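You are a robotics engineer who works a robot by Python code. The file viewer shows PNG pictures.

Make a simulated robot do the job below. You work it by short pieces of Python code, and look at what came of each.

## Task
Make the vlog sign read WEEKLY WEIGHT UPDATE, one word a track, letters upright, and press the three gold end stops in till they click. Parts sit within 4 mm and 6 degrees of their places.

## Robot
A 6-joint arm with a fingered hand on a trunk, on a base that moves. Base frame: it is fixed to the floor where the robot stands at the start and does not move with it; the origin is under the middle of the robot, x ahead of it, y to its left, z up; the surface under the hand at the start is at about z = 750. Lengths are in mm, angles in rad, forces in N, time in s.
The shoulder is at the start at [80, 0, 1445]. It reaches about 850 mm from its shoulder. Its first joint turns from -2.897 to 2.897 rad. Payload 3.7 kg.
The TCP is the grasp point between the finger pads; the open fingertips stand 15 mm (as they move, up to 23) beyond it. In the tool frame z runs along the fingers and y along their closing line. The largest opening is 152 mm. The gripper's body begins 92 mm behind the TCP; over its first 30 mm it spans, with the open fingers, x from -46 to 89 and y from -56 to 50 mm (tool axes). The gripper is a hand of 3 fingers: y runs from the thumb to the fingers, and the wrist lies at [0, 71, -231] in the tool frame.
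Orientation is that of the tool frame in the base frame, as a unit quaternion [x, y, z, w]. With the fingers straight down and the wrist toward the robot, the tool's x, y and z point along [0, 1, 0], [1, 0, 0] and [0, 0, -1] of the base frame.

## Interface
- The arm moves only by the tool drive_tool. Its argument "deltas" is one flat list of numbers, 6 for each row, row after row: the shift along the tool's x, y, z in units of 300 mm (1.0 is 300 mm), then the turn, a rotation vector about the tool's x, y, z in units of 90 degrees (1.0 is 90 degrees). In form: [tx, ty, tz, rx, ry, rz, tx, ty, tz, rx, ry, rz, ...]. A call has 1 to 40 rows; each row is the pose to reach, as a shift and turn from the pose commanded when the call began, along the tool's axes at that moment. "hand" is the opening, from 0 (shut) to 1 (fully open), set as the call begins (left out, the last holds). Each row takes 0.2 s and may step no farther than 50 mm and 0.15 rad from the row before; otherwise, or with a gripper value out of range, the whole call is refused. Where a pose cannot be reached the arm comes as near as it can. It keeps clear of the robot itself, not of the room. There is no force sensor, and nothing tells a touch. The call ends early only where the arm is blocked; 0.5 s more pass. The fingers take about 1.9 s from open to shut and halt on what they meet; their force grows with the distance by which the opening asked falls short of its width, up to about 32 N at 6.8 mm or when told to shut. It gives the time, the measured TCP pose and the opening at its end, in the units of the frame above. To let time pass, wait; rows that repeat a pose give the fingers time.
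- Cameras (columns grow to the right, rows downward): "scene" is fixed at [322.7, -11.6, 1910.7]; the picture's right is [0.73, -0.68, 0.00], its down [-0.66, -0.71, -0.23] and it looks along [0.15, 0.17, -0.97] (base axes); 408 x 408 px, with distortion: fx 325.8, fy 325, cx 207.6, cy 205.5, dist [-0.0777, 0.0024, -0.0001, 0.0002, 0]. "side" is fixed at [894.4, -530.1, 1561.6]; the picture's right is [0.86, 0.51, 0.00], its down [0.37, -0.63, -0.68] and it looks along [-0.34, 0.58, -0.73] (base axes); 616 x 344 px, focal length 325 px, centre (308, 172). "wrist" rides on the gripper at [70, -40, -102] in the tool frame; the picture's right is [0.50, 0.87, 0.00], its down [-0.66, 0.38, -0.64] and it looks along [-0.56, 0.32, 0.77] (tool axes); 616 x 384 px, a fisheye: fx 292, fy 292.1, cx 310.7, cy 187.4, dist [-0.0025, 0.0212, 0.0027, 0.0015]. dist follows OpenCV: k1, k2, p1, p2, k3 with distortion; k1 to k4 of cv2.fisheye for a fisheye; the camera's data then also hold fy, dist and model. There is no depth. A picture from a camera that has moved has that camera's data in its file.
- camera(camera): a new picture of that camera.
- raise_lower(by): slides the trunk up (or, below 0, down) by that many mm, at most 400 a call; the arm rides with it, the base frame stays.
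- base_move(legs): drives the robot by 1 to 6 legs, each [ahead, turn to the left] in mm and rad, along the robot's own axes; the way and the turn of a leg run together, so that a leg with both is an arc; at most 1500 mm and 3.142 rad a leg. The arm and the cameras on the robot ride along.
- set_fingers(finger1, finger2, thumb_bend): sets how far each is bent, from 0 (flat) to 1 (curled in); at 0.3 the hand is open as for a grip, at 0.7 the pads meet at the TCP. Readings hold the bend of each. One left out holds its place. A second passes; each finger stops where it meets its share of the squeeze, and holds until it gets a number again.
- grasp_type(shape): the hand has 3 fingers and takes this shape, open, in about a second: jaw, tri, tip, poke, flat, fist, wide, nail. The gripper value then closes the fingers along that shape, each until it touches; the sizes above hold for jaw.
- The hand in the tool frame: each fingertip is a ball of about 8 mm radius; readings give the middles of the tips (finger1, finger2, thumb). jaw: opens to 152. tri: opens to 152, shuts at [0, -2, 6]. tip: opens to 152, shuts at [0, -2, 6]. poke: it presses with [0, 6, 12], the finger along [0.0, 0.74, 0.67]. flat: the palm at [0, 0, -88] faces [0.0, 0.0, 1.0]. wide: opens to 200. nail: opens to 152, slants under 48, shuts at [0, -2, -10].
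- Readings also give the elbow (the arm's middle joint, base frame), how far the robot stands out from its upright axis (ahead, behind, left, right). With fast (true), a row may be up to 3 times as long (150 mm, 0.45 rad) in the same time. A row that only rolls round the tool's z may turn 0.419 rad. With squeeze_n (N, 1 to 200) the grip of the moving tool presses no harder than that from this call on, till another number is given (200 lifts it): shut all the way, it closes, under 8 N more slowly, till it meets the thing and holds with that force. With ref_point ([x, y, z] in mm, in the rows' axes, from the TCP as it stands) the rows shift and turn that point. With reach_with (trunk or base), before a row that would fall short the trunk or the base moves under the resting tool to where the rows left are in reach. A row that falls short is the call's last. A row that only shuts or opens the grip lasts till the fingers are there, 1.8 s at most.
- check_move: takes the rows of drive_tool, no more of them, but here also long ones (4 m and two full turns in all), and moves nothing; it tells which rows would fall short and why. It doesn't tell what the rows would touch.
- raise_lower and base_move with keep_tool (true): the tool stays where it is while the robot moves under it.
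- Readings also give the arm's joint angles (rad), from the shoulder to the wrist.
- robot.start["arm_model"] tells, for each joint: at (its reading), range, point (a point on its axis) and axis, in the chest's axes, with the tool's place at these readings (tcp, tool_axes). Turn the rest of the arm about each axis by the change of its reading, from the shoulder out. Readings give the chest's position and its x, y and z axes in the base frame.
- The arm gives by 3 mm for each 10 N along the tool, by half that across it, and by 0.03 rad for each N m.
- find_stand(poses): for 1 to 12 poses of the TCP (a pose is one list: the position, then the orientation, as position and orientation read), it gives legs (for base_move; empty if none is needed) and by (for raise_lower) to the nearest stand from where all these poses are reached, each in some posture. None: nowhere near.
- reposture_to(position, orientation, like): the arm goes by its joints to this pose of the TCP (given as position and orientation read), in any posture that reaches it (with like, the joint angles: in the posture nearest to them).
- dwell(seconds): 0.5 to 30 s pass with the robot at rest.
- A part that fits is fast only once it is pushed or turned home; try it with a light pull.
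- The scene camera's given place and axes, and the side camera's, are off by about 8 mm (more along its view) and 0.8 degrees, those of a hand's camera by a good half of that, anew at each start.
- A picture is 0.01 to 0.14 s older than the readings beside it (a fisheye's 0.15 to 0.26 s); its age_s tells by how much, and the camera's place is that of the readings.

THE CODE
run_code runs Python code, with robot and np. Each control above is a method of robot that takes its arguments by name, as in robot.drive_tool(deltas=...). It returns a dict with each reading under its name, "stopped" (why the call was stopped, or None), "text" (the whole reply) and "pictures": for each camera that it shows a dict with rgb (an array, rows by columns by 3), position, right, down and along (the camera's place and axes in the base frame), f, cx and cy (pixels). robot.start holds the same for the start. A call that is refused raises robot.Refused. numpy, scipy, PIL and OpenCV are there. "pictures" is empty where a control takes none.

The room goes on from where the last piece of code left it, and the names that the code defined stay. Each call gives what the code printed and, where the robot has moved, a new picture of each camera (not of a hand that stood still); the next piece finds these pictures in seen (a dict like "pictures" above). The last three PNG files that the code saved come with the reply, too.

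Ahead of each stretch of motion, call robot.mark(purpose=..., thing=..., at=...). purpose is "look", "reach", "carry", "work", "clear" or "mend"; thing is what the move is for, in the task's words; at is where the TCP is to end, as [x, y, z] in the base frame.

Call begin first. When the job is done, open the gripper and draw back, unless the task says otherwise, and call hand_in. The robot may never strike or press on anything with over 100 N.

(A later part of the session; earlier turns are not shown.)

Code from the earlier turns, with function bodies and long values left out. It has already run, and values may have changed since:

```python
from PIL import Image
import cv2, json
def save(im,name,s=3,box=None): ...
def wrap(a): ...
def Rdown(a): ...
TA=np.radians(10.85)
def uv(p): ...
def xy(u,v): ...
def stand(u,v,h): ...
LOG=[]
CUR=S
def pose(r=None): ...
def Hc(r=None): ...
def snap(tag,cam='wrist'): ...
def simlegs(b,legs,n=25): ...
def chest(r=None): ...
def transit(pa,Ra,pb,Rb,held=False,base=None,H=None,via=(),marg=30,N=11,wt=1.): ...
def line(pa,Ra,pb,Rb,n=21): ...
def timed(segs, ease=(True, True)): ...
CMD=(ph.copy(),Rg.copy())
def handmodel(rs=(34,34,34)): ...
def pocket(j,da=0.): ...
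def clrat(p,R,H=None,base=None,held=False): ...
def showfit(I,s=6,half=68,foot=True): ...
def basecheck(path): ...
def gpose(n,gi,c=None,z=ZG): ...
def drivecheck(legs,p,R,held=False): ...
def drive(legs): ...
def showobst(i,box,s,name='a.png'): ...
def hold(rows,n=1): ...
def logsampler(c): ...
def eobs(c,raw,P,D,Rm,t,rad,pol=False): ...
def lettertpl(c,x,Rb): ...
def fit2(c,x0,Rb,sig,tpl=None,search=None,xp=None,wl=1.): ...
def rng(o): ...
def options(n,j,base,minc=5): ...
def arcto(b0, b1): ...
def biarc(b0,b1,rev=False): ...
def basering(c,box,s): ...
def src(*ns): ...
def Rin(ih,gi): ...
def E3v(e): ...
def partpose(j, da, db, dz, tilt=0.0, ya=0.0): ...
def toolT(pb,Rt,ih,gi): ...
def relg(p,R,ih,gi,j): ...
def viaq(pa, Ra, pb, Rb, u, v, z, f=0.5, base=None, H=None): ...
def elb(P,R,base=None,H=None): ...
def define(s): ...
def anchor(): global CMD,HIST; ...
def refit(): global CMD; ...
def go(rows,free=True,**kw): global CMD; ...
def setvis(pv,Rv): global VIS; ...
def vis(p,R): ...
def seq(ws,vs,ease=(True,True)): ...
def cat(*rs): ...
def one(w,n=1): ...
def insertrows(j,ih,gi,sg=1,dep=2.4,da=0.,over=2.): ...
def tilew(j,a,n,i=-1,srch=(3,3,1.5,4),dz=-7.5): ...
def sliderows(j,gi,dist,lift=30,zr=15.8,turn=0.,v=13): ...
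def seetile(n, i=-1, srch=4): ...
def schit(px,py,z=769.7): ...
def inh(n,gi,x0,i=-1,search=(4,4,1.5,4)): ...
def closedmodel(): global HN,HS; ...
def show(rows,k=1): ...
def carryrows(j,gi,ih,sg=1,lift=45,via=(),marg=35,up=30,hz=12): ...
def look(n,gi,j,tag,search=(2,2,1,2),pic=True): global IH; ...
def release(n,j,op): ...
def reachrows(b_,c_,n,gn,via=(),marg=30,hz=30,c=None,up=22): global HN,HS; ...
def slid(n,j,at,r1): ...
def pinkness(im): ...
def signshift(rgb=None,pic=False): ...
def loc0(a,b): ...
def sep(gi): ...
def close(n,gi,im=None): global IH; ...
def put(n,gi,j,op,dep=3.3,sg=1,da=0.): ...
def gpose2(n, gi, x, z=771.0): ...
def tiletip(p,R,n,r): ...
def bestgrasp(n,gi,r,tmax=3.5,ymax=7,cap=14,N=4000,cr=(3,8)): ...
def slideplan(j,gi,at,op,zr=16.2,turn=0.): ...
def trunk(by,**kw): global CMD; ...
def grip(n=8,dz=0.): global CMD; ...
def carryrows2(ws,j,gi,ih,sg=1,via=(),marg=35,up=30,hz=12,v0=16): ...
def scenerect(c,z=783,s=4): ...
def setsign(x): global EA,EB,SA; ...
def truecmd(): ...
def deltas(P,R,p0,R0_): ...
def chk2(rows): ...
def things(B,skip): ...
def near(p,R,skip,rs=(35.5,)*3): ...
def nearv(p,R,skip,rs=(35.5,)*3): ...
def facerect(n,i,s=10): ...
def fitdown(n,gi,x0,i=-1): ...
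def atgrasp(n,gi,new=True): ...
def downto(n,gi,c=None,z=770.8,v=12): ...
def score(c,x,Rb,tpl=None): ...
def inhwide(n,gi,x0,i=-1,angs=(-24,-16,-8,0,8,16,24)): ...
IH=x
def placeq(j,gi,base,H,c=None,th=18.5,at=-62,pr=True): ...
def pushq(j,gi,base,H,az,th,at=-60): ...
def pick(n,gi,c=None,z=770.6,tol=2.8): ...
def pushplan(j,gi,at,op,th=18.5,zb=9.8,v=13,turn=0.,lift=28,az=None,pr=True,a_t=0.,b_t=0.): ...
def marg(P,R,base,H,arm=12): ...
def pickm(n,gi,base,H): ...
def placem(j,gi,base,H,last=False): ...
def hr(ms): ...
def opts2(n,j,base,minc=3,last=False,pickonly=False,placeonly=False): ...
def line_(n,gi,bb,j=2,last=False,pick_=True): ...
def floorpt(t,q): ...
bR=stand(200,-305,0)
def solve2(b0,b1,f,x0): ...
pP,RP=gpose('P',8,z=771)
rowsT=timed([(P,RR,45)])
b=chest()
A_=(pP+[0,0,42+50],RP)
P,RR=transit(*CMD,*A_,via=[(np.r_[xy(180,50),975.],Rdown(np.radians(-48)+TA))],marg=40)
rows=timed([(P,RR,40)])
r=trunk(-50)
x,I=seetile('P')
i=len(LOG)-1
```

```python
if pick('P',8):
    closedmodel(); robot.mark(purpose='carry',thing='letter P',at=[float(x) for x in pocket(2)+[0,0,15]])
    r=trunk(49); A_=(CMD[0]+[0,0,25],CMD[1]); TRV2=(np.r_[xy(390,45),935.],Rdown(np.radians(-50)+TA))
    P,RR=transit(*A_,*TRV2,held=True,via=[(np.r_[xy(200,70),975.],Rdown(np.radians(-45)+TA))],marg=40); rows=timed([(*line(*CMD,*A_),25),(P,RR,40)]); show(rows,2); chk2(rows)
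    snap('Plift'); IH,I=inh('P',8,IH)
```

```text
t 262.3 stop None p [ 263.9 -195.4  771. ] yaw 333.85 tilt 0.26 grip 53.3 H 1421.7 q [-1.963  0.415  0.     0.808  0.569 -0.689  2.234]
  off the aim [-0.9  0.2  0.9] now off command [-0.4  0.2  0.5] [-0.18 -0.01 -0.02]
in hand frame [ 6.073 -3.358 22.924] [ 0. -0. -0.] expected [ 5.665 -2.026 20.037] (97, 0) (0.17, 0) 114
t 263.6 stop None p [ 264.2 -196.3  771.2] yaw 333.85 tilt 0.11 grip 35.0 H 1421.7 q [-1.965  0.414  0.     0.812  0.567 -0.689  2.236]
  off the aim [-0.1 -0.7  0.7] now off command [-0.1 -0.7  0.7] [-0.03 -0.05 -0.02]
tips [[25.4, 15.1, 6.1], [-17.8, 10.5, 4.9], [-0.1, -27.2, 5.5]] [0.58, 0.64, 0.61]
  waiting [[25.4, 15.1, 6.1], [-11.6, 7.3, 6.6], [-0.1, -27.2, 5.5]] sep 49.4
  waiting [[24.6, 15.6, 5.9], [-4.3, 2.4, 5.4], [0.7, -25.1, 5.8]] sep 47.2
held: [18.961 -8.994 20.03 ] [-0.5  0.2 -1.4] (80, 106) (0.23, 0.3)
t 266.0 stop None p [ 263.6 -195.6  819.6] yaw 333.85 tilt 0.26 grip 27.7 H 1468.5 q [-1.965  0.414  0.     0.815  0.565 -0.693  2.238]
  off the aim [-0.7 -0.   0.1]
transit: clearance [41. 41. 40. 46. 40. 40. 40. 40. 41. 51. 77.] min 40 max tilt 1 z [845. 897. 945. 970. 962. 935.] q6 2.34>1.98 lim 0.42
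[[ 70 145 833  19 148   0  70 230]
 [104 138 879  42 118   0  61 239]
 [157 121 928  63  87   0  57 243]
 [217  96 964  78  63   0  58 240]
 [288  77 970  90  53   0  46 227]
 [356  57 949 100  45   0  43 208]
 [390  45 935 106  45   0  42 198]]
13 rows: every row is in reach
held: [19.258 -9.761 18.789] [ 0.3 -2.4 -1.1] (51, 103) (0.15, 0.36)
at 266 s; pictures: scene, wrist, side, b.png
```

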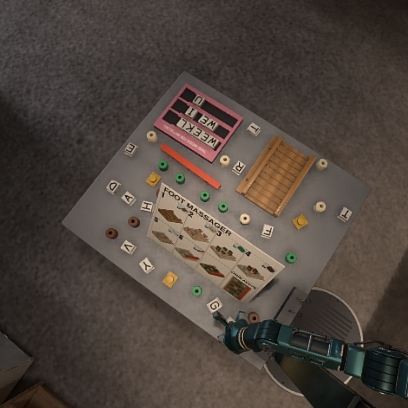

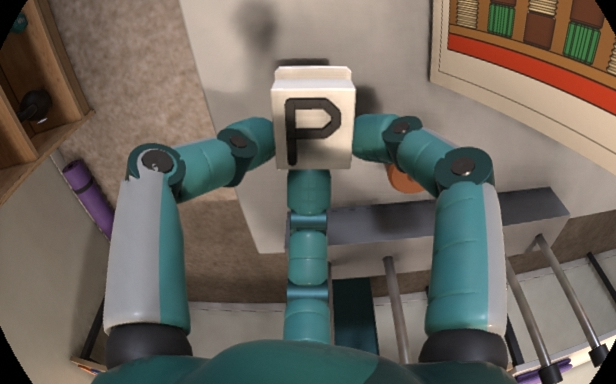

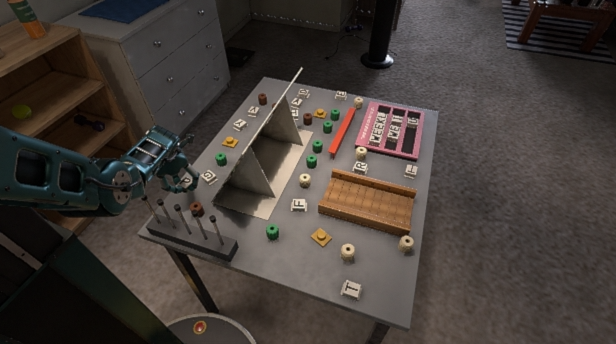

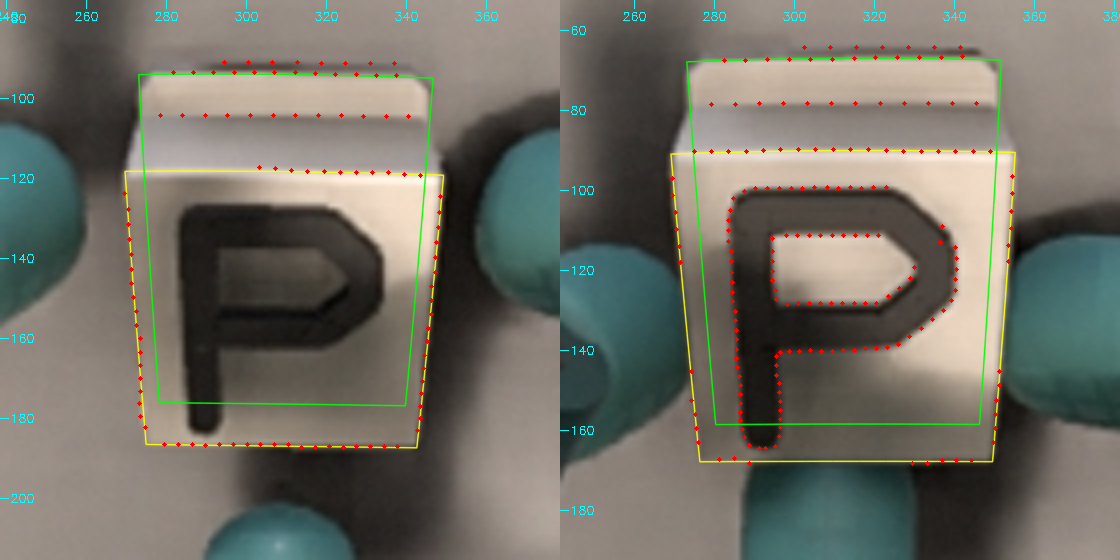

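```python
r=go(rows); b0=chest(); bB2=stand(748,470,180)
bM=stand(1100,150,92); 
def f_(x): return [[x[0],-.05],[x[1],x[2]]]
legs=solve2(b0,bM,lambda x:[[x[0],x[1]],[x[2],wrap(bM[2]-b0[2])-x[1]]],np.array([520,-.1,700.])); print(np.round(legs,3)); pa=drivecheck(legs,*pose(),True)
Q=uv(pa[:,:2]); print(Q[::3].round(0).tolist()); l2=biarc(bM,bB2); print(np.round(l2,2),basecheck(simlegs(bM,l2)))
```

```text
t 269.1 stop None p [ 597.7 -235.7  935.7] yaw 320.67 tilt 0.16 grip 27.8 H 1468.5 q [-1.037  0.04   0.     1.801  0.661 -1.585  1.979]
  off the aim [ 0.4 -2.1  0.7] now off command [ 0.3 -1.1  0.5] [ 0.02  0.15 -0.07]
[[443.007  -0.053]
 [732.178   1.688]]
end [1100.  150.] 92.00000000000001 legs/column (28.8, 141.5) arm clearance 77
[[189.0, -272.0], [277.0, -276.0], [366.0, -280.0], [454.0, -285.0], [542.0, -290.0], [631.0, -297.0], [776.0, -285.0], [909.0, -225.0], [1014.0, -124.0], [1081.0, 6.0], [1100.0, 150.0]]
[[262.99   0.83]
 [262.99   0.71]] (68.0, 30.0)
at 269 s; pictures: scene, wrist, side
```

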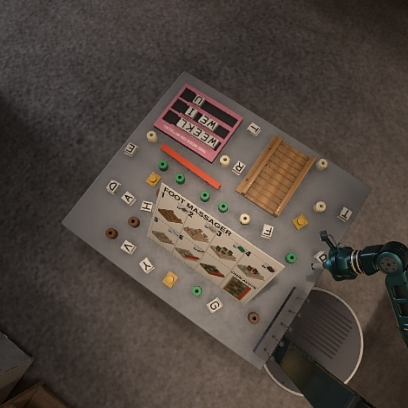

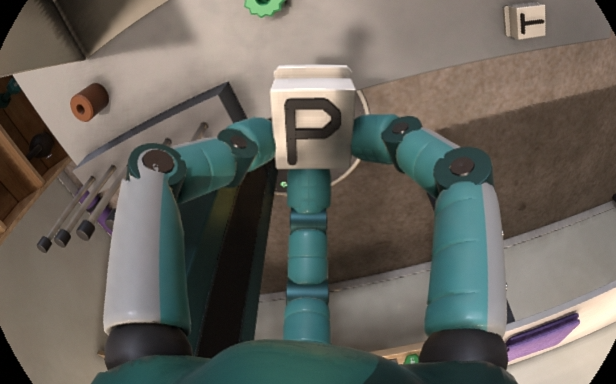

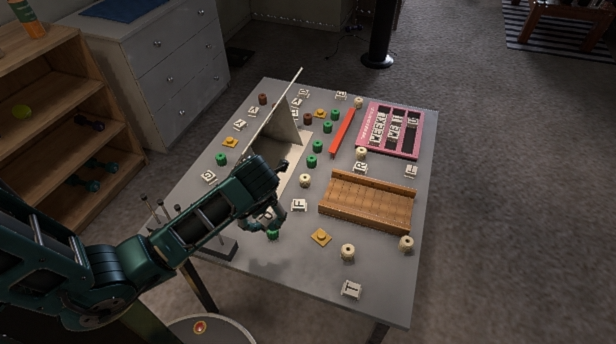

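```python
l1=biarc(b0,stand(745,-335,0)); legs=l1+[[400*1.62,1.62]]; print(np.round(legs,3)); pa=drivecheck(legs,*pose(),True)
if basecheck(pa)[0]>60:
    r=drive(legs); print(r['text'].split('\n')[-1])
    if not r['stopped']:
        legs=biarc(chest(),bB2); print(np.round(legs,3)); pa=drivecheck(legs,*pose(),True)
```

```text
[[280.436  -0.179]
 [280.436   0.209]
 [648.      1.62 ]]
end [1144.516   84.674] 92.8191628111934 legs/column (53.1, 134.3) arm clearance 77
at 269 s; pictures: none, as the robot has not moved
```

```python
print(basecheck(pa[8:]))
r=drive(legs); print(r['text'].split('\n')[-1])
if not r['stopped']:
    legs=biarc(chest(),bB2); print(np.round(legs,3)); pa=drivecheck(legs,*pose(),True)
```

```text
(90.4, 134.3)
t 277.1 stop None p [971.6  59.4 937.3] yaw 55.92 tilt 0.47 grip 28.5 H 1469.1 q [-1.037  0.035  0.     1.808  0.66  -1.581  1.977]
base at [1143.067   91.839] 93.62118888524708
cut short: leg 3
[[301.168   0.735]
 [301.168   0.772]]
end [748. 470.] 180.0000000000001 legs/column (68.0, 30.0) arm clearance 123
at 277 s; pictures: scene, wrist, side
```

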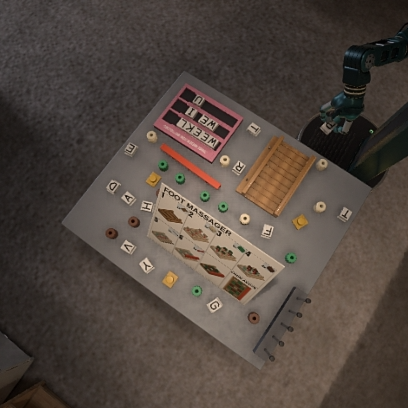

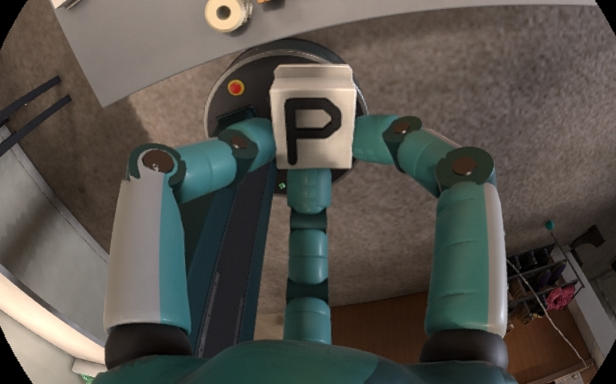

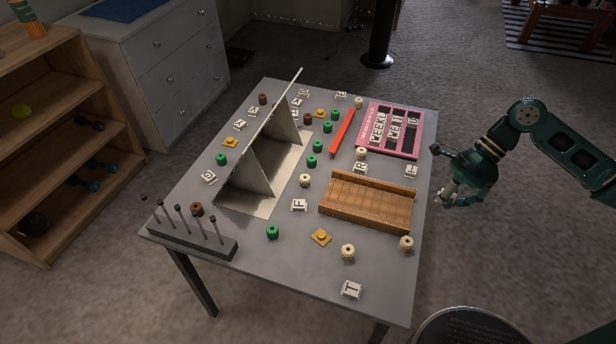

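```python
r=drive(legs); print(r['text'].split('\n')[-1]); anchor(); b=chest(); snap('Pb'); IH,I=inh('P',8,IH)
for H in (1450,1460,1469,1478):
    print(H,[round(float(marg(*toolT(*partpose(2,0,0,dz,t),IH,8),b,H)[0]),2) for dz,t in [(-3,0),(0,7),(12,7),(30,7),(0,-7),(12,-7),(30,-7)]],placem(2,8,b,H))
```

```text
t 282.1 stop None p [ 745.3 -101.4  935.9] yaw 143.23 tilt 0.41 grip 28.0 H 1469.8 q [-1.037  0.035  0.     1.808  0.66  -1.583  1.976]
base at [746.461 468.937] -179.1838487233996
chest axes: [[-0.9793, -0.2022, -0.0001], [0.2022, -0.9793, -0.0001], [-0.0001, -0.0001, 1.0]]
held: [19.591 -9.215 19.127] [-1.5 -2.2 -1.3] (71, 101) (0.18, 0.39)
1450 [0.15, 0.17, 0.08, -0.02, 0.12, 0.06, -0.02] (np.float64(0.007054208563152642), np.float64(0.3147370182421769), '+1 ')
1460 [0.22, 0.08, 0.15, 0.04, 0.18, 0.11, 0.02] (np.float64(0.04982126741563242), np.float64(0.2999912037566672), '+1 side')
1469 [0.17, -1.0, 0.14, 0.09, 0.24, 0.16, 0.06] (np.float64(0.08948240187334067), np.float64(0.28441221159620506), '-1 side')
1478 [-0.05, -1.0, -1.0, 0.15, 0.26, 0.22, 0.11] (np.float64(0.04111207984104015), np.float64(0.26239017322039004), '-1 side')
at 282 s; pictures: scene, wrist, side
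```

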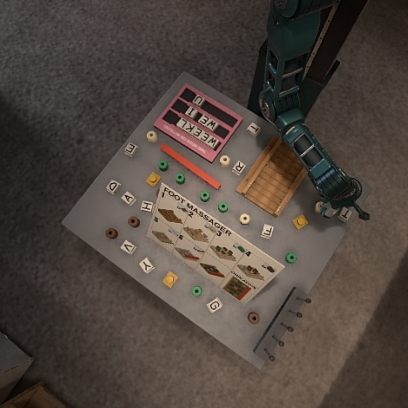

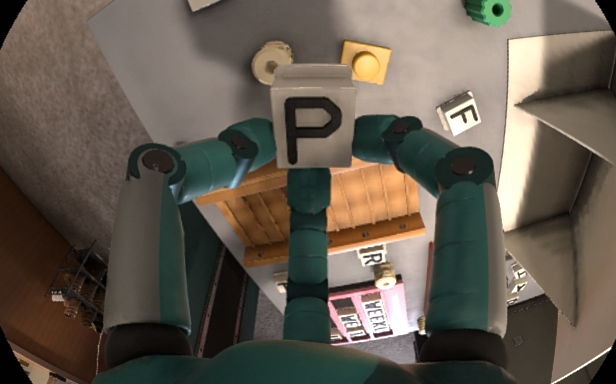

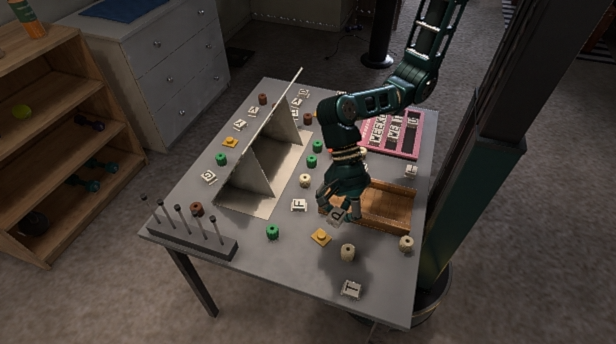

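```python
closedmodel(); h=toolT(*partpose(2,0,-1.6,13,-7),IH,8); bb_=(h[0]+[0,0,22],h[1])
P,RR=transit(*CMD,*bb_,held=True,via=[viaq(*CMD,*bb_,450,470,870)],marg=35); rows=hold(timed([(P,RR,45),(*line(*bb_,*h),14)])); show(rows,2)
if chk2(rows):
    r=go(rows); print(r['fingertips']); look('P',8,2,'hov',search=(3,3,1.5,4))
```

```text
transit: clearance [126. 103.  83.  66.  51.  45.  41.  37.  37.  38.  23.] min 23 max tilt 11 z [936. 899. 868. 848. 844. 828.] q6 1.98>0.42 lim 0.04
[[ 556  160  932  100   31    0   42  196]
 [ 540  232  914   71   -9    2   39  188]
 [ 524  316  894   34  -21    5   30  170]
 [ 515  402  876   15   -1    7   17  147]
 [ 523  488  860   18   29    7    8  121]
 [ 545  573  849   43   42    8    5   96]
 [ 575  655  844   73   18   10    4   79]
 [ 616  733  845   84  -32   11    5   68]
 [ 678  787  836   71 -109    7    4   53]
 [ 704  789  817   57 -145    4   10   41]
 [ 704  789  806   56 -152    4   16   40]]
21 rows: every row is in reach
t 286.8 stop None p [765.7 555.2 806.3] yaw 70.36 tilt 4.57 grip 28.6 H 1469.8 q [ 1.728  0.358  0.     0.857  0.192 -1.852  0.408]
  off the aim [-0.3 -1.2  0.6] now off command [-0.2 -0.6  0.3] [-0.13 -0.11 -0.23]
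[[23.9, 14.3, 5.2], [-3.9, 2.9, 3.6], [0.3, -24.5, 5.1]]
view 85 235 pts rms 0.22 corr [ 0.959  1.013 -0.987  0.002 -0.002  0.002] sd [0.1   0.148 0.33 ]
held: [20.015 -9.247 19.127] [-1.2 -2.7 -1.7] (77, 98) (0.21, 0.25)
part vs pocket: along -0.63 across -1.58 above rim 11.76 | rot about along -7.6 across 0.5 yaw 0.3 | TCP above rim 32.6
at 287 s; pictures: scene, wrist, side, b.png
```

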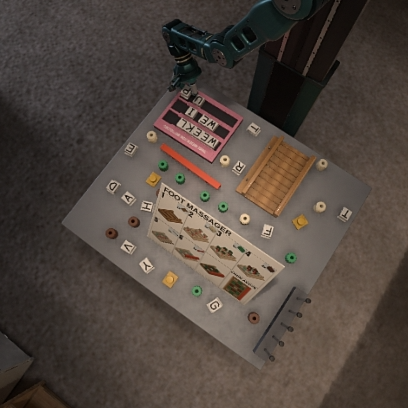

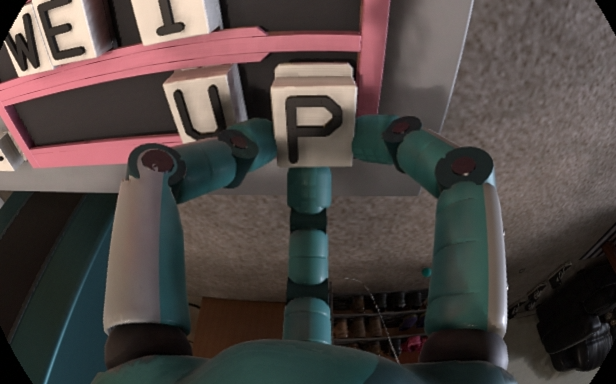

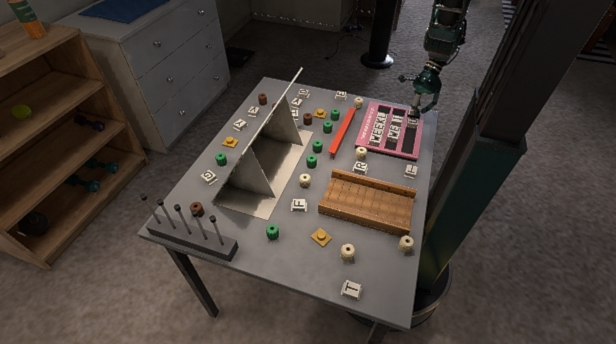

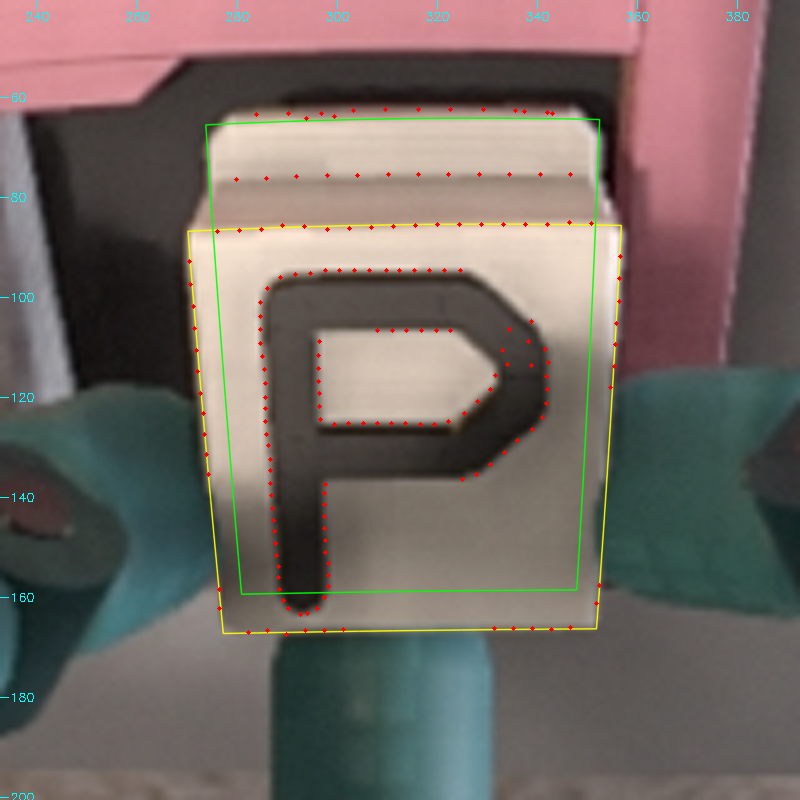

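```python
rows=insertrows(2,IH,8,-1,3.6); show(rows,3)
if chk2(rows): xt=put('P',8,2,47,dep=3.6,sg=-1)
```

```text
[[ 704  789  802   55 -153    4   18   39]
 [ 704  789  794   53 -159    4   23   38]
 [ 702  789  791   47 -166    0   25   32]
 [ 704  789  788   37 -177    3   28   25]]
10 rows: every row is in reach
t 289.3 stop None p [765.  557.8 787.5] yaw 70.23 tilt 3.26 grip 28.4 H 1469.8 q [ 1.806  0.466  0.     0.567  0.246 -1.721  0.243]
  off the aim [-0.8  1.7 -0.3] now off command [-0.8  1.7 -0.3] [-0.17  0.08  0.03]
[[23.9, 14.3, 5.2], [-3.9, 2.9, 3.6], [0.3, -24.5, 5.1]]
view 86 211 pts rms 0.22 corr [ 0.329 -0.504 -0.017  0.001 -0.     0.002] sd [0.065 0.085 0.197]
held: [19.538 -9.054 19.467] [-1.6 -4.1 -1.8] (75, 93) (0.16, 0.26)
part vs pocket: along 1.16 across 0.76 above rim -2.99 | rot about along -1.2 across 0.4 yaw 0.4 | TCP above rim 15.2
t 290.9 stop None p [765.  557.7 787.5] yaw 70.23 tilt 3.26 grip 48.6 H 1469.8 q [ 1.806  0.466  0.     0.569  0.246 -1.721  0.244]
  off the aim [-0.8  1.6 -0.3] now off command [-0.8  1.6 -0.3] [-0.17  0.08  0.03]
[[29.6, 17.4, 6.3], [-26.8, 16.4, 5.5], [1.2, -31.7, 6.3]]
view 87 236 pts rms 0.24 corr [ 0.266 -0.855  0.093  0.001  0.     0.002] sd [0.063 0.078 0.174]
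P in track: along 0.5 across 0.6 z -7.0 rot [ 0.3  0.6 -0.1] (97, 90) (0.19, 0.24)
at 291 s; pictures: scene, wrist, side, b.png
```

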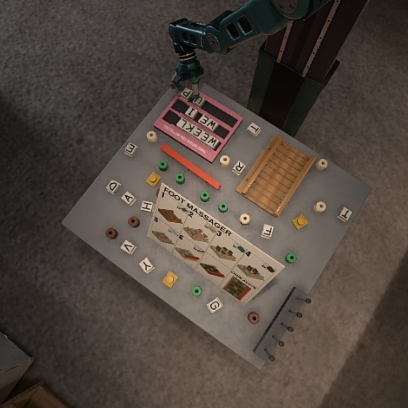

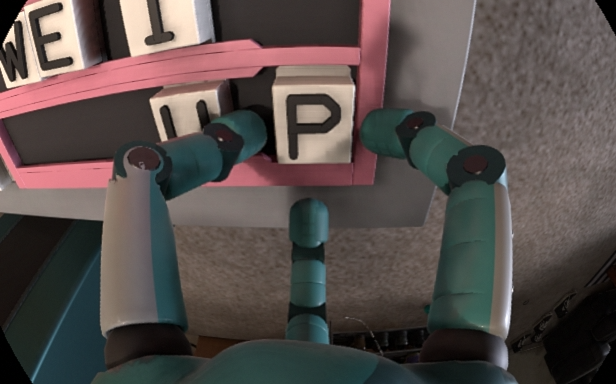

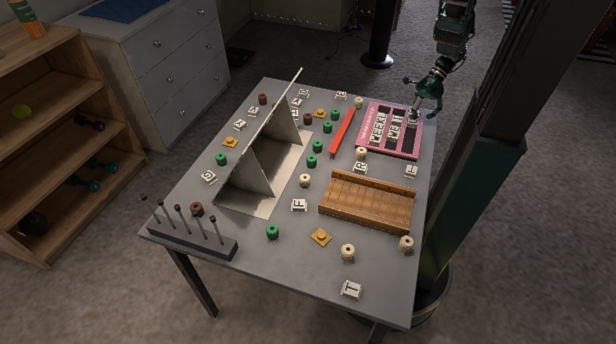

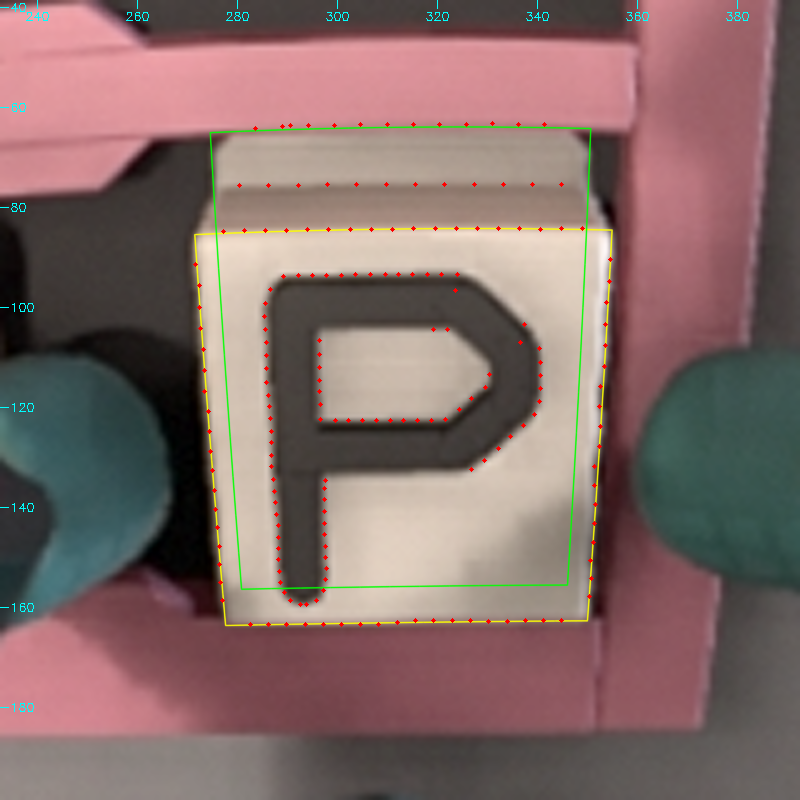

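```python
r1,b_,c_=pushplan(2,8,-59,47,th=0,a_t=.5,lift=20); show(r1,3); chk2(r1)
for H in (1300,1310,1320,1330): print(H,'D',pickm('D',6,b,H),'A',pickm('A',11,b,H))
HS,HN=handmodel((34,34,34)); pg,Rg=gpose('D',6,z=771); print(near(pg,Rg,'D',(33.3,)*3))
dH=Hc()-1312; A_=(pg+[0,0,40+dH],Rg)
P,RR=transit(*c_,*A_,marg=35); r2=timed([(*line(*b_,*c_),18),(P,RR,45)]); show(r2,2); chk2(cat(r1,r2))
```

```text
now [[26, -6, 10], [-3, -53, 8], [-29, -5, 10]]
    [[27, 0, 10], [0, -47, 10], [-27, 0, 10]]
    [[22, 0, 10], [-6, -47, 10], [-33, 0, 10]]
    [[-34, 0, 10], [-62, -47, 10], [-89, 0, 10]]
[[ 698  791  788   48 -174    0   28   30]
 [ 699  759  788   54 -128    0   17   31]
 [ 699  729  788   60  -92    0   11   30]]
8 rows: every row is in reach
1300 D (np.float64(0.38589500708980196), np.float64(2.1933711090007693)) A (np.float64(0.3485906854665707), np.float64(1.447293016125996))
1310 D (np.float64(0.31535979511233103), np.float64(2.158127581066919)) A (np.float64(0.27231739615422523), np.float64(1.4099477241531726))
1320 D (np.float64(0.22989887198266978), np.float64(2.1146715674763383)) A (np.float64(0.17626048487548795), np.float64(1.3651544518001604))
1330 D (np.float64(0.11527713036145926), np.float64(2.054645703344224)) A (np.float64(0.030547487245810356), np.float64(1.301036717590456))
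A:14(f1_-5)
transit: clearance [ 12.  31.  47.  61.  65.  81.  97. 120. 137. 154. 157.] min 12 max tilt 1 z [808. 844. 872. 901. 934. 969.] q6 0.33>2.27 lim 0.02
[[ 699  731  801   61  -88    0    5   32]
 [ 657  748  825   71  -83    1    2   56]
 [ 577  766  850   90  -91    1   10   96]
 [ 495  778  873  113 -105    0   24  131]
 [ 413  787  898  145 -123    1   42  161]
 [ 332  792  925  186 -141    1   60  189]
 [ 252  795  954  235 -155    0   80  215]
 [ 215  795  969  261 -161    0   73  227]]
23 rows: every row is in reach
at 291 s; pictures: scene, wrist, side
```

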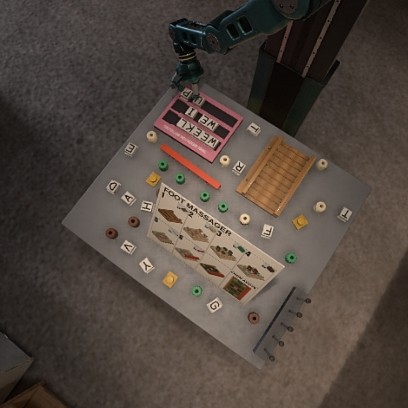

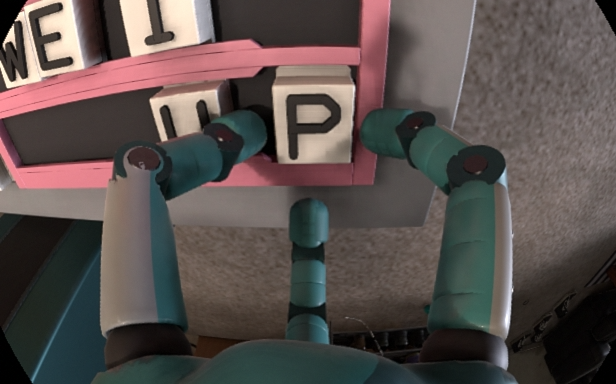

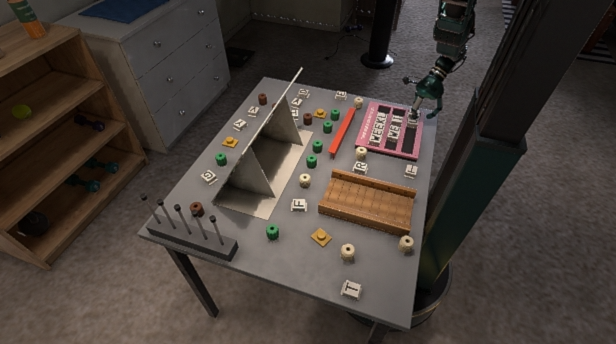

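```python
r1,b_,c_=pushplan(2,8,-59,47,th=0,a_t=.5,lift=20,b_t=-2.5,pr=False)
P,RR=transit(*c_,*A_,marg=35); r2=timed([(*line(*b_,*c_),18),(P,RR,45)])
if chk2(cat(r1,r2)) and slid('P',2,-57,r1):
    robot.mark(purpose='reach',thing='letter D',at=[float(x) for x in pg])
    r=go(r2,hand=50.5/152); r=trunk(-dH); c=snap('Dhov'); x,I=seetile('D'); i=len(LOG)-1
    Image.fromarray(np.hstack([cv2.resize(showfit(I,5,52),(520,520)),facerect('D',i)])).save('b.png'); showobst(i,(0,0,616,384),2)
    print(near(*gpose('D',6,z=770.8),'D',(33.3,)*3),r['fingertips']); sh_=signshift()
```

```text
transit: clearance [ 12.  31.  47.  61.  66.  81.  97. 120. 137. 154. 157.] min 12 max tilt 1 z [808. 845. 872. 901. 934. 969.] q6 0.32>2.27 lim 0.02
23 rows: every row is in reach
t 292.8 stop None p [773.5 496.7 788.8] yaw 71.58 tilt 0.26 grip 48.2 H 1468.9 q [ 1.796  0.176  0.     1.058  0.202 -1.899  0.298]
  off the aim [-1.2 -0.   0.6] now off command [-1.2 -0.   0.6] [0.13 0.13 0.  ]
[[28.1, 15.9, 6.1], [-26.8, 16.4, 5.5], [1.2, -31.7, 6.3]]
view 88 291 pts rms 0.27 corr [ 0.74   0.671 -1.182  0.001 -0.001  0.002] sd [0.045 0.15  0.094]
P in track: along -59.0 across -0.1 z -7.8 rot [-0.2 -0.  -2.9] (100, 106) (0.27, 0.25)
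t 296.2 stop None p [284.1 468.  969.8] yaw 13.32 tilt 0.16 grip 51.6 H 1468.9 q [ 0.726  0.672  0.     0.946  0.511 -1.124  2.281]
  off the aim [ 0.3 -2.4  1. ] now off command [ 0.3 -1.3  0.3] [-0.17 -0.07  0.01]
t 298.6 stop None p [284.8 467.7 813.1] yaw 13.40 tilt 0.11 grip 51.6 H 1311.7 q [ 0.724  0.665  0.     0.958  0.51  -1.127  2.281]
  off the aim [ 1.  -1.6  1.4]
D at [290.799 470.358 749.037] up 194.1 moved [ 1.177 -1.389] [22 22 17 22] rms 0.29
   all edges [290.089 471.055 750.473] up 193.7 (104, 0) (0.26, 0)
D at [290.808 470.341 749.011] up 194.1 moved [ 0.719 -0.713] [22 22 17 22] rms 0.29
   letter box -12.3 15.5 -18.0 15.0 centroid -2.19 -0.33
A:13(f1_-5) [[28.9, 16.7, 6.2], [-29.6, 17.9, 6.4], [0.2, -34.2, 6.6]]
sign shift since start: along -4.4 across 2.9 turn 0.83 deg
at 299 s; pictures: scene, wrist, side, c.png, b.png, a.png
```

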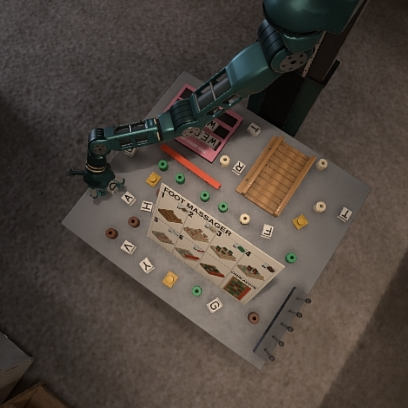

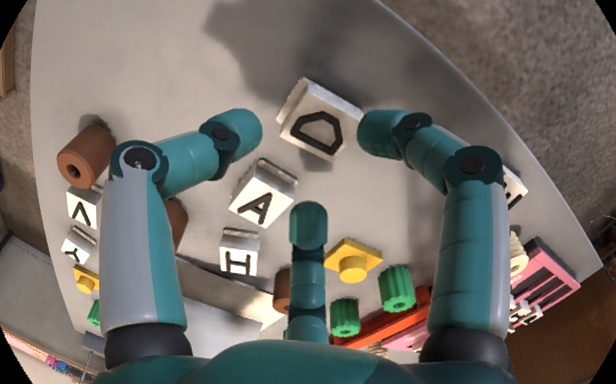

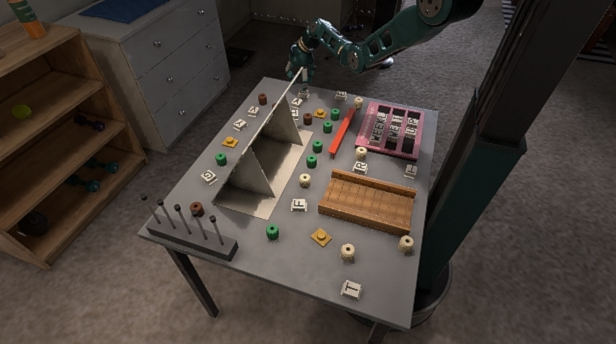

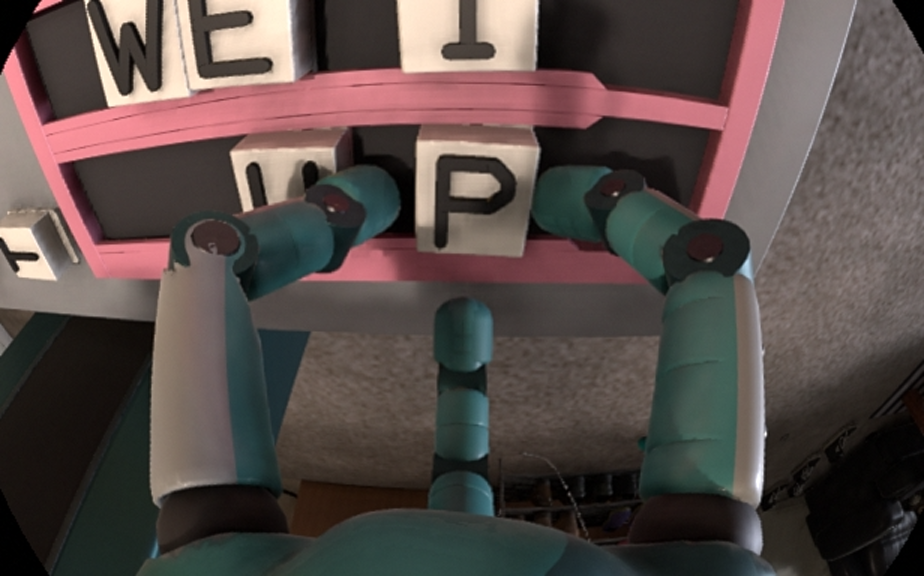

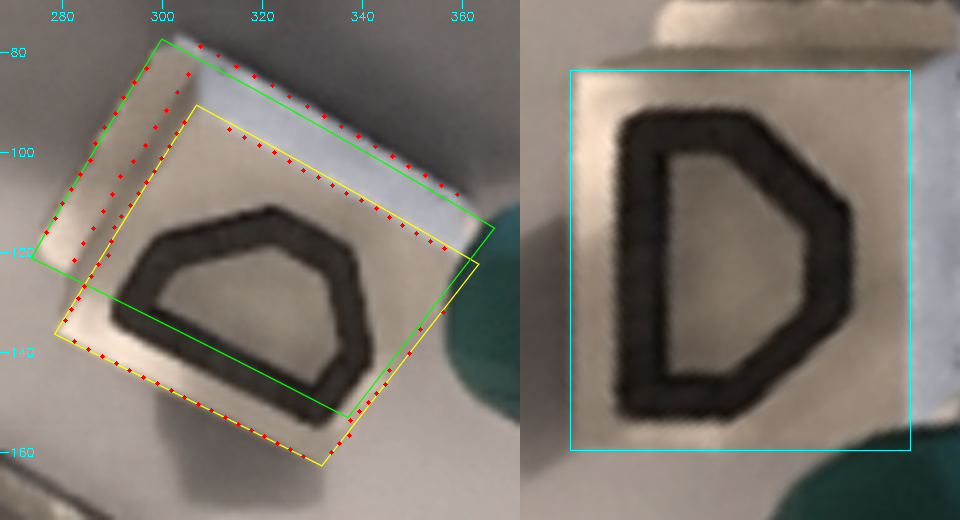

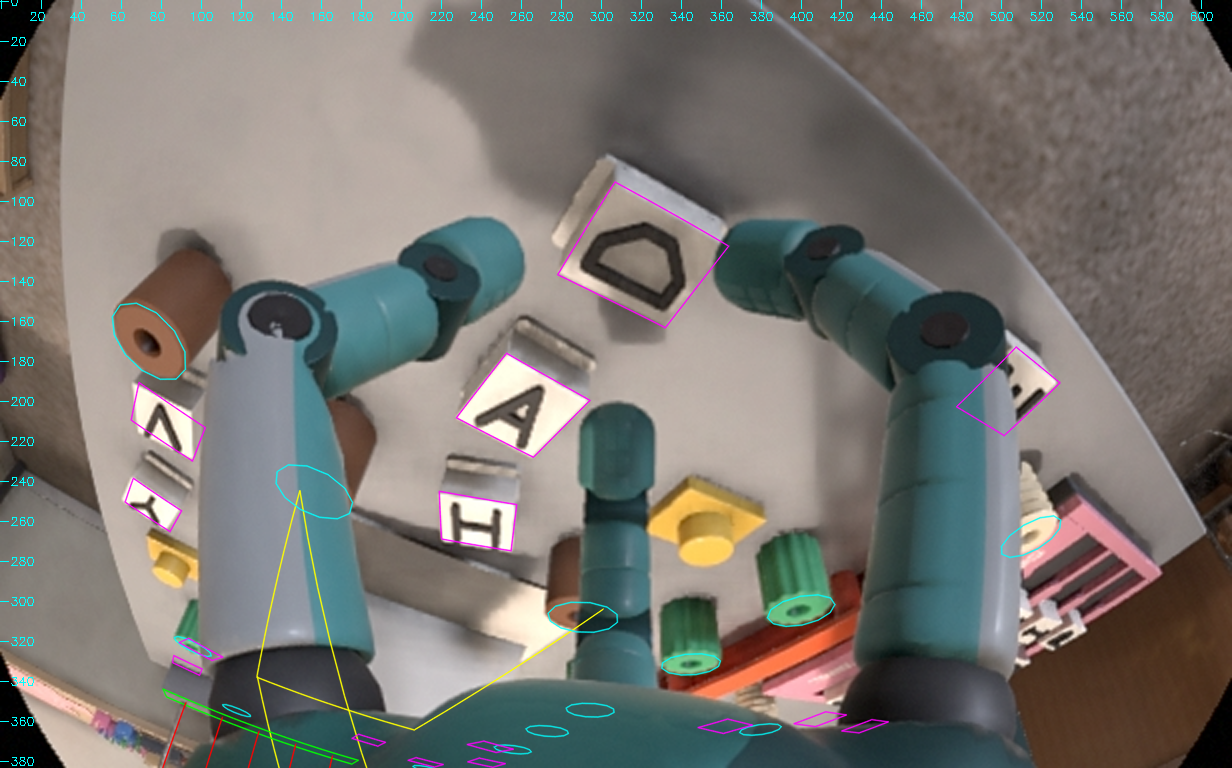

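```python
def carryhigh(j,gi,ih,sg=1,via=(),marg=35,up=26,hz=12):
    closedmodel(); h=toolT(*partpose(j,0,1.6*sg,hz,7*sg),ih,gi); b=(h[0]+[0,0,up],h[1])
    P,RR=transit(*CMD,*b,held=True,via=[viaq(*CMD,*b,*v) for v in via],marg=marg); return hold(timed([(P,RR,45),(*line(*b,*h),14)]))
for H in (1400,1415,1430,1445): print(H,placem(2,6,b,H))
if pick('D',6):
    robot.mark(purpose='carry',thing='letter D',at=[float(x) for x in pocket(2)+[0,0,15]])
    r=trunk(1428-Hc()); snap('Dlift'); IH,I=inh('D',6,IH); rows=carryhigh(2,6,IH); show(rows,2); chk2(rows)
```

```text
1400 (np.float64(0.04976661232502266), np.float64(1.3725173979698417), '-1 side')
1415 (np.float64(0.08640039182486636), np.float64(1.3340517932285838), '+1 back/side')
1430 (np.float64(0.12504654756125566), np.float64(1.2944888363151166), '+1 back/side')
1445 (np.float64(0.16607743963377652), np.float64(1.2531988862898504), '+1 back/side')
t 299.8 stop None p [285.4 469.1 770.4] yaw 13.40 tilt 0.11 grip 51.6 H 1311.7 q [ 0.728  0.712  0.     0.705  0.572 -0.953  2.155]
  off the aim [ 1.7 -1.2  0. ] now off command [ 1.2 -0.8  0. ] [ 0.06  0.1  -0.2 ]
in hand frame [ 1.866  4.951 21.043] [0.1 0.4 0. ] expected [ 0.673  5.051 19.811] (100, 0) (0.2, 0) 123
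t 301.3 stop None p [285.6 468.9 770.5] yaw 13.40 tilt 0.11 grip 25.1 H 1311.7 q [ 0.728  0.712  0.     0.709  0.572 -0.953  2.157]
  off the aim [ 1.4 -1.   0.1] now off command [ 1.4 -1.   0.1] [ 0.06  0.1  -0.2 ]
tips [[24.5, 14.4, 6.3], [-24.9, 15.7, 5.8], [0.6, -12.6, 6.1]] [0.59, 0.59, 0.68]
  waiting [[23.2, 14.1, 6.5], [-24.1, 14.6, 5.3], [0.2, -6.4, 5.2]] sep 47.3
held: [ 0.937 19.782 19.383] [-0.2  0.4  0.4] (65, 123) (0.25, 0.16)
t 303.9 stop None p [284.5 470.4 888. ] yaw 13.40 tilt 0.11 grip 16.4 H 1426.9 q [ 0.728  0.712  0.     0.705  0.574 -0.951  2.154]
  off the aim [0.3 0.5 1.3]
held: [ 3.814 19.988 17.259] [ 7.7  2.3 -6.3] (27, 85) (0.27, 0.26)
transit: clearance [84. 76. 69. 64. 60. 50. 47. 51. 47. 40. 23.] min 23 max tilt 3 z [887. 873. 863. 857. 851. 827.] q6 2.15>1.53 lim 0.33
[[ 229  797  884  256 -165    0   73  215]
 [ 303  804  872  201 -146    1   85  212]
 [ 390  807  863  149 -120    1   70  203]
 [ 477  805  857  111  -93    1   56  191]
 [ 565  800  851   86  -74    2   43  176]
 [ 643  792  835   70  -69    3   34  158]
 [ 661  790  812   65  -71    3   38  149]
 [ 661  790  801   65  -74    3   41  146]]
15 rows: every row is in reach
at 304 s; pictures: scene, wrist, side, b.png
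```

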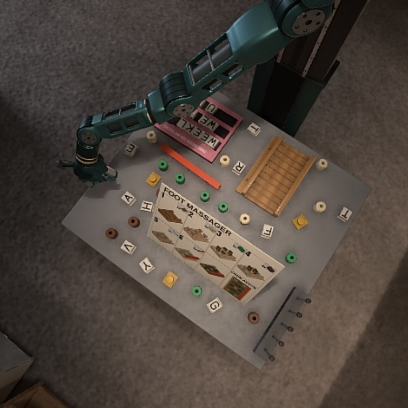

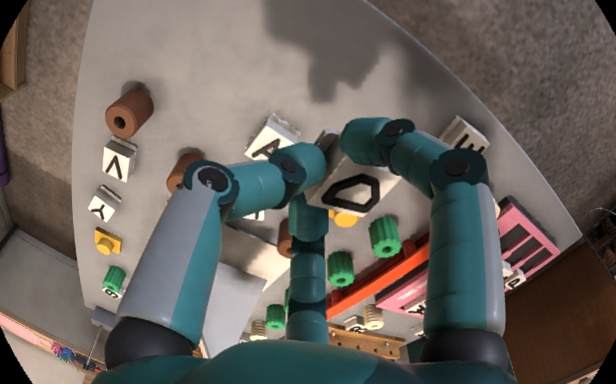

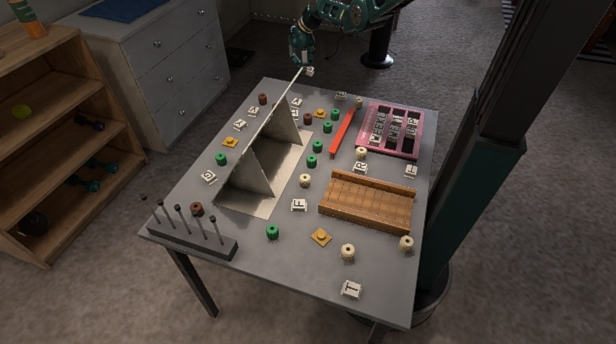

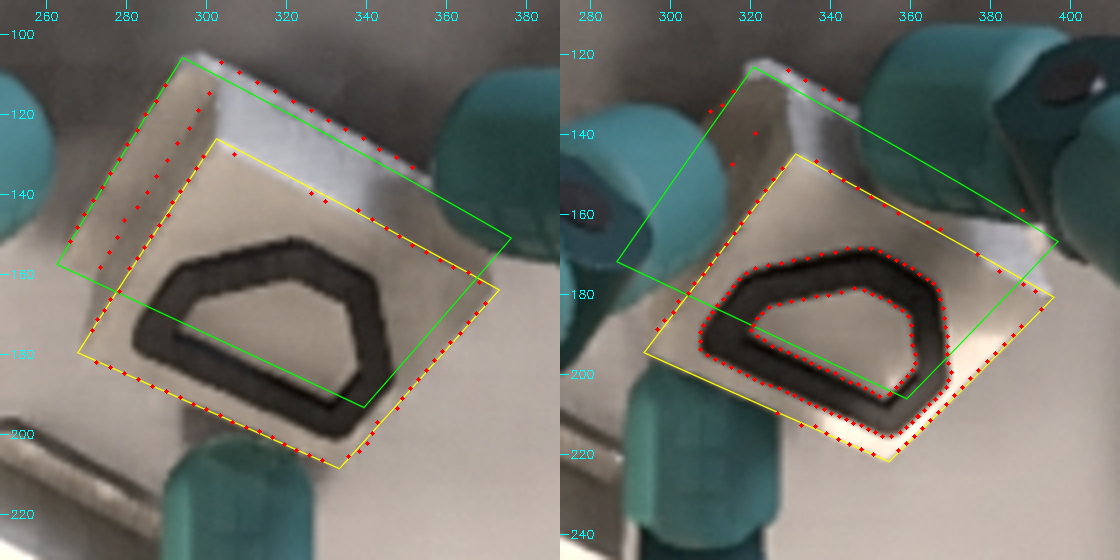

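```python
print(CUR['fingertips'],CUR['bend'])
x,I=inhwide('D',6,np.r_[.9,20.5,19,0,0,0],angs=(-32,-26,-20,-14,-8)); Image.fromarray(showfit(I,5,80)).save('b.png')
save(seen['side']['rgb'],'a.png',10,(275,20,345,90))
```

```text
[[21.9, 13.4, 4.7], [-22.1, 12.3, 4.7], [0.1, -1.0, 3.4]] [0.62, 0.62, 0.7]
   -32 265 [ 0.684 12.24  18.719] [30.7  1.3  0.9] (33, 53) (0.3, 0.47)
   -26 494 [-0.958 19.937 22.127] [19.7 -2.3  4.6] (49, 83) (0.34, 0.28)
   -20 531 [ 0.581 20.025 20.59 ] [18.1 -1.1  3.5] (45, 83) (0.27, 0.21)
   -14 669 [ 2.152 22.001 19.545] [12.4  0.9 -1.2] (51, 109) (0.26, 0.26)
   -8 670 [ 2.144 22.013 19.56 ] [12.4  0.9 -1.2] (51, 109) (0.26, 0.26)
at 304 s; pictures: b.png, a.png
```

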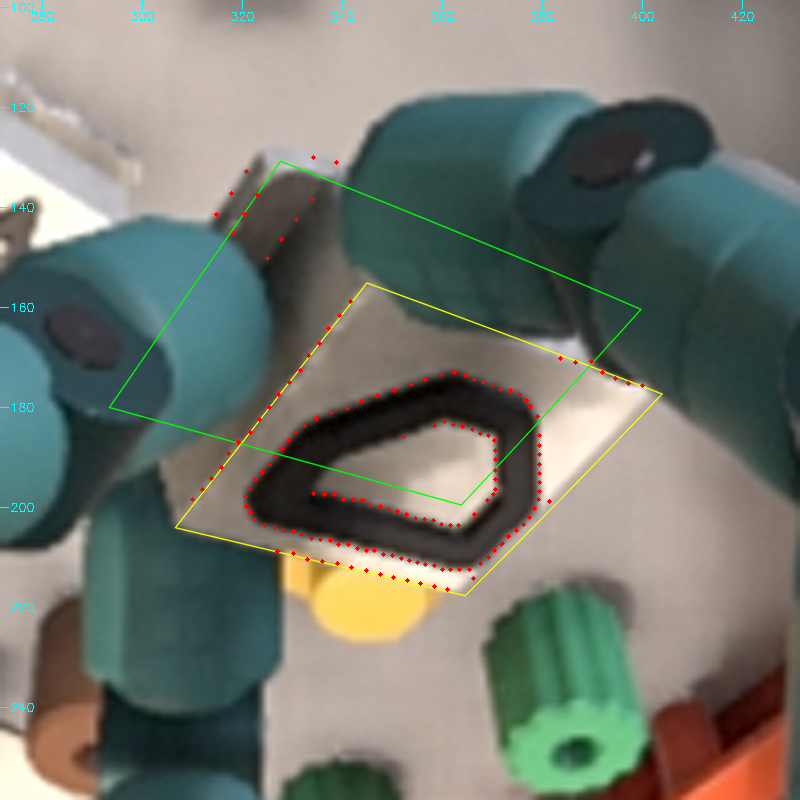

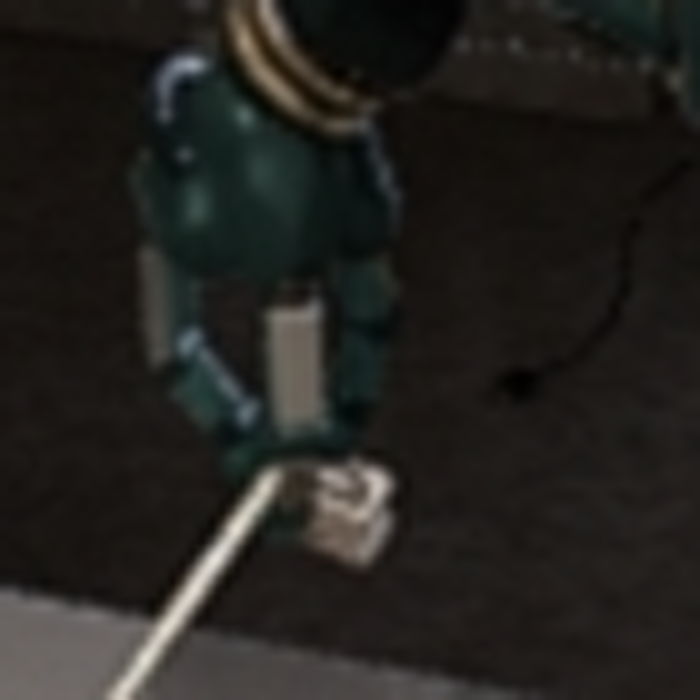

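```python
IH=x; print([round(float(marg(*toolT(*partpose(2,0,0,dz,t),IH,6),b,Hc())[0]),2) for dz,t in [(-3,0),(0,7),(12,7),(38,7)]])
rows=carryhigh(2,6,IH); show(rows,3)
if chk2(rows):
    r=go(rows); print(r['fingertips']); look('D',6,2,'hov',search=(3,3,1.5,4))
    x,I=inhwide('D',6,IH,angs=(-6,-3,3)); 
```

```text
[0.52, 0.45, 0.41, 0.33]
transit: clearance [84. 76. 70. 64. 60. 51. 47. 51. 47. 40. 22.] min 22 max tilt 5 z [887. 873. 864. 857. 851. 827.] q6 2.15>1.50 lim 0.33
[[ 229  797  884  256 -165    0   73  215]
 [ 345  805  867  175 -134    1   76  206]
 [ 476  804  857  113  -95    1   54  188]
 [ 606  795  846   80  -68    4   35  164]
 [ 657  789  812   71  -66    5   38  147]]
15 rows: every row is in reach
t 307.4 stop None p [720.9 546.9 802. ] yaw 10.51 tilt 5.35 grip 16.4 H 1426.9 q [ 1.709  0.094  0.     1.408  0.599 -1.59   1.442]
  off the aim [ 1.1 -0.8  0.6] now off command [ 0.7 -0.2  0.3] [ 0.18  0.15 -0.11]
[[21.9, 13.4, 4.7], [-22.1, 12.3, 4.7], [0.2, 0.2, 3.3]]
view 93 333 pts rms 0.28 corr [ 1.274 -1.327 -0.098  0.002 -0.001  0.003] sd [0.058 0.05  0.122]
held: [ 2.708 22.169 19.217] [11.8  0.6 -0.8] (49, 107) (0.24, 0.23)
part vs pocket: along -1.77 across -0.11 above rim 12.53 | rot about along 6.3 across -0.0 yaw -0.4 | TCP above rim 29.6
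   -6 649 [ 1.789 21.75  20.001] [13.5 -0.5  0.5] (65, 92) (0.33, 0.19)
   -3 651 [ 2.736 22.144 19.18 ] [11.8  0.6 -0.8] (49, 107) (0.24, 0.22)
   3 651 [ 2.733 22.15  19.186] [11.8  0.6 -0.8] (49, 107) (0.24, 0.22)
at 307 s; pictures: scene, wrist, side, b.png
```

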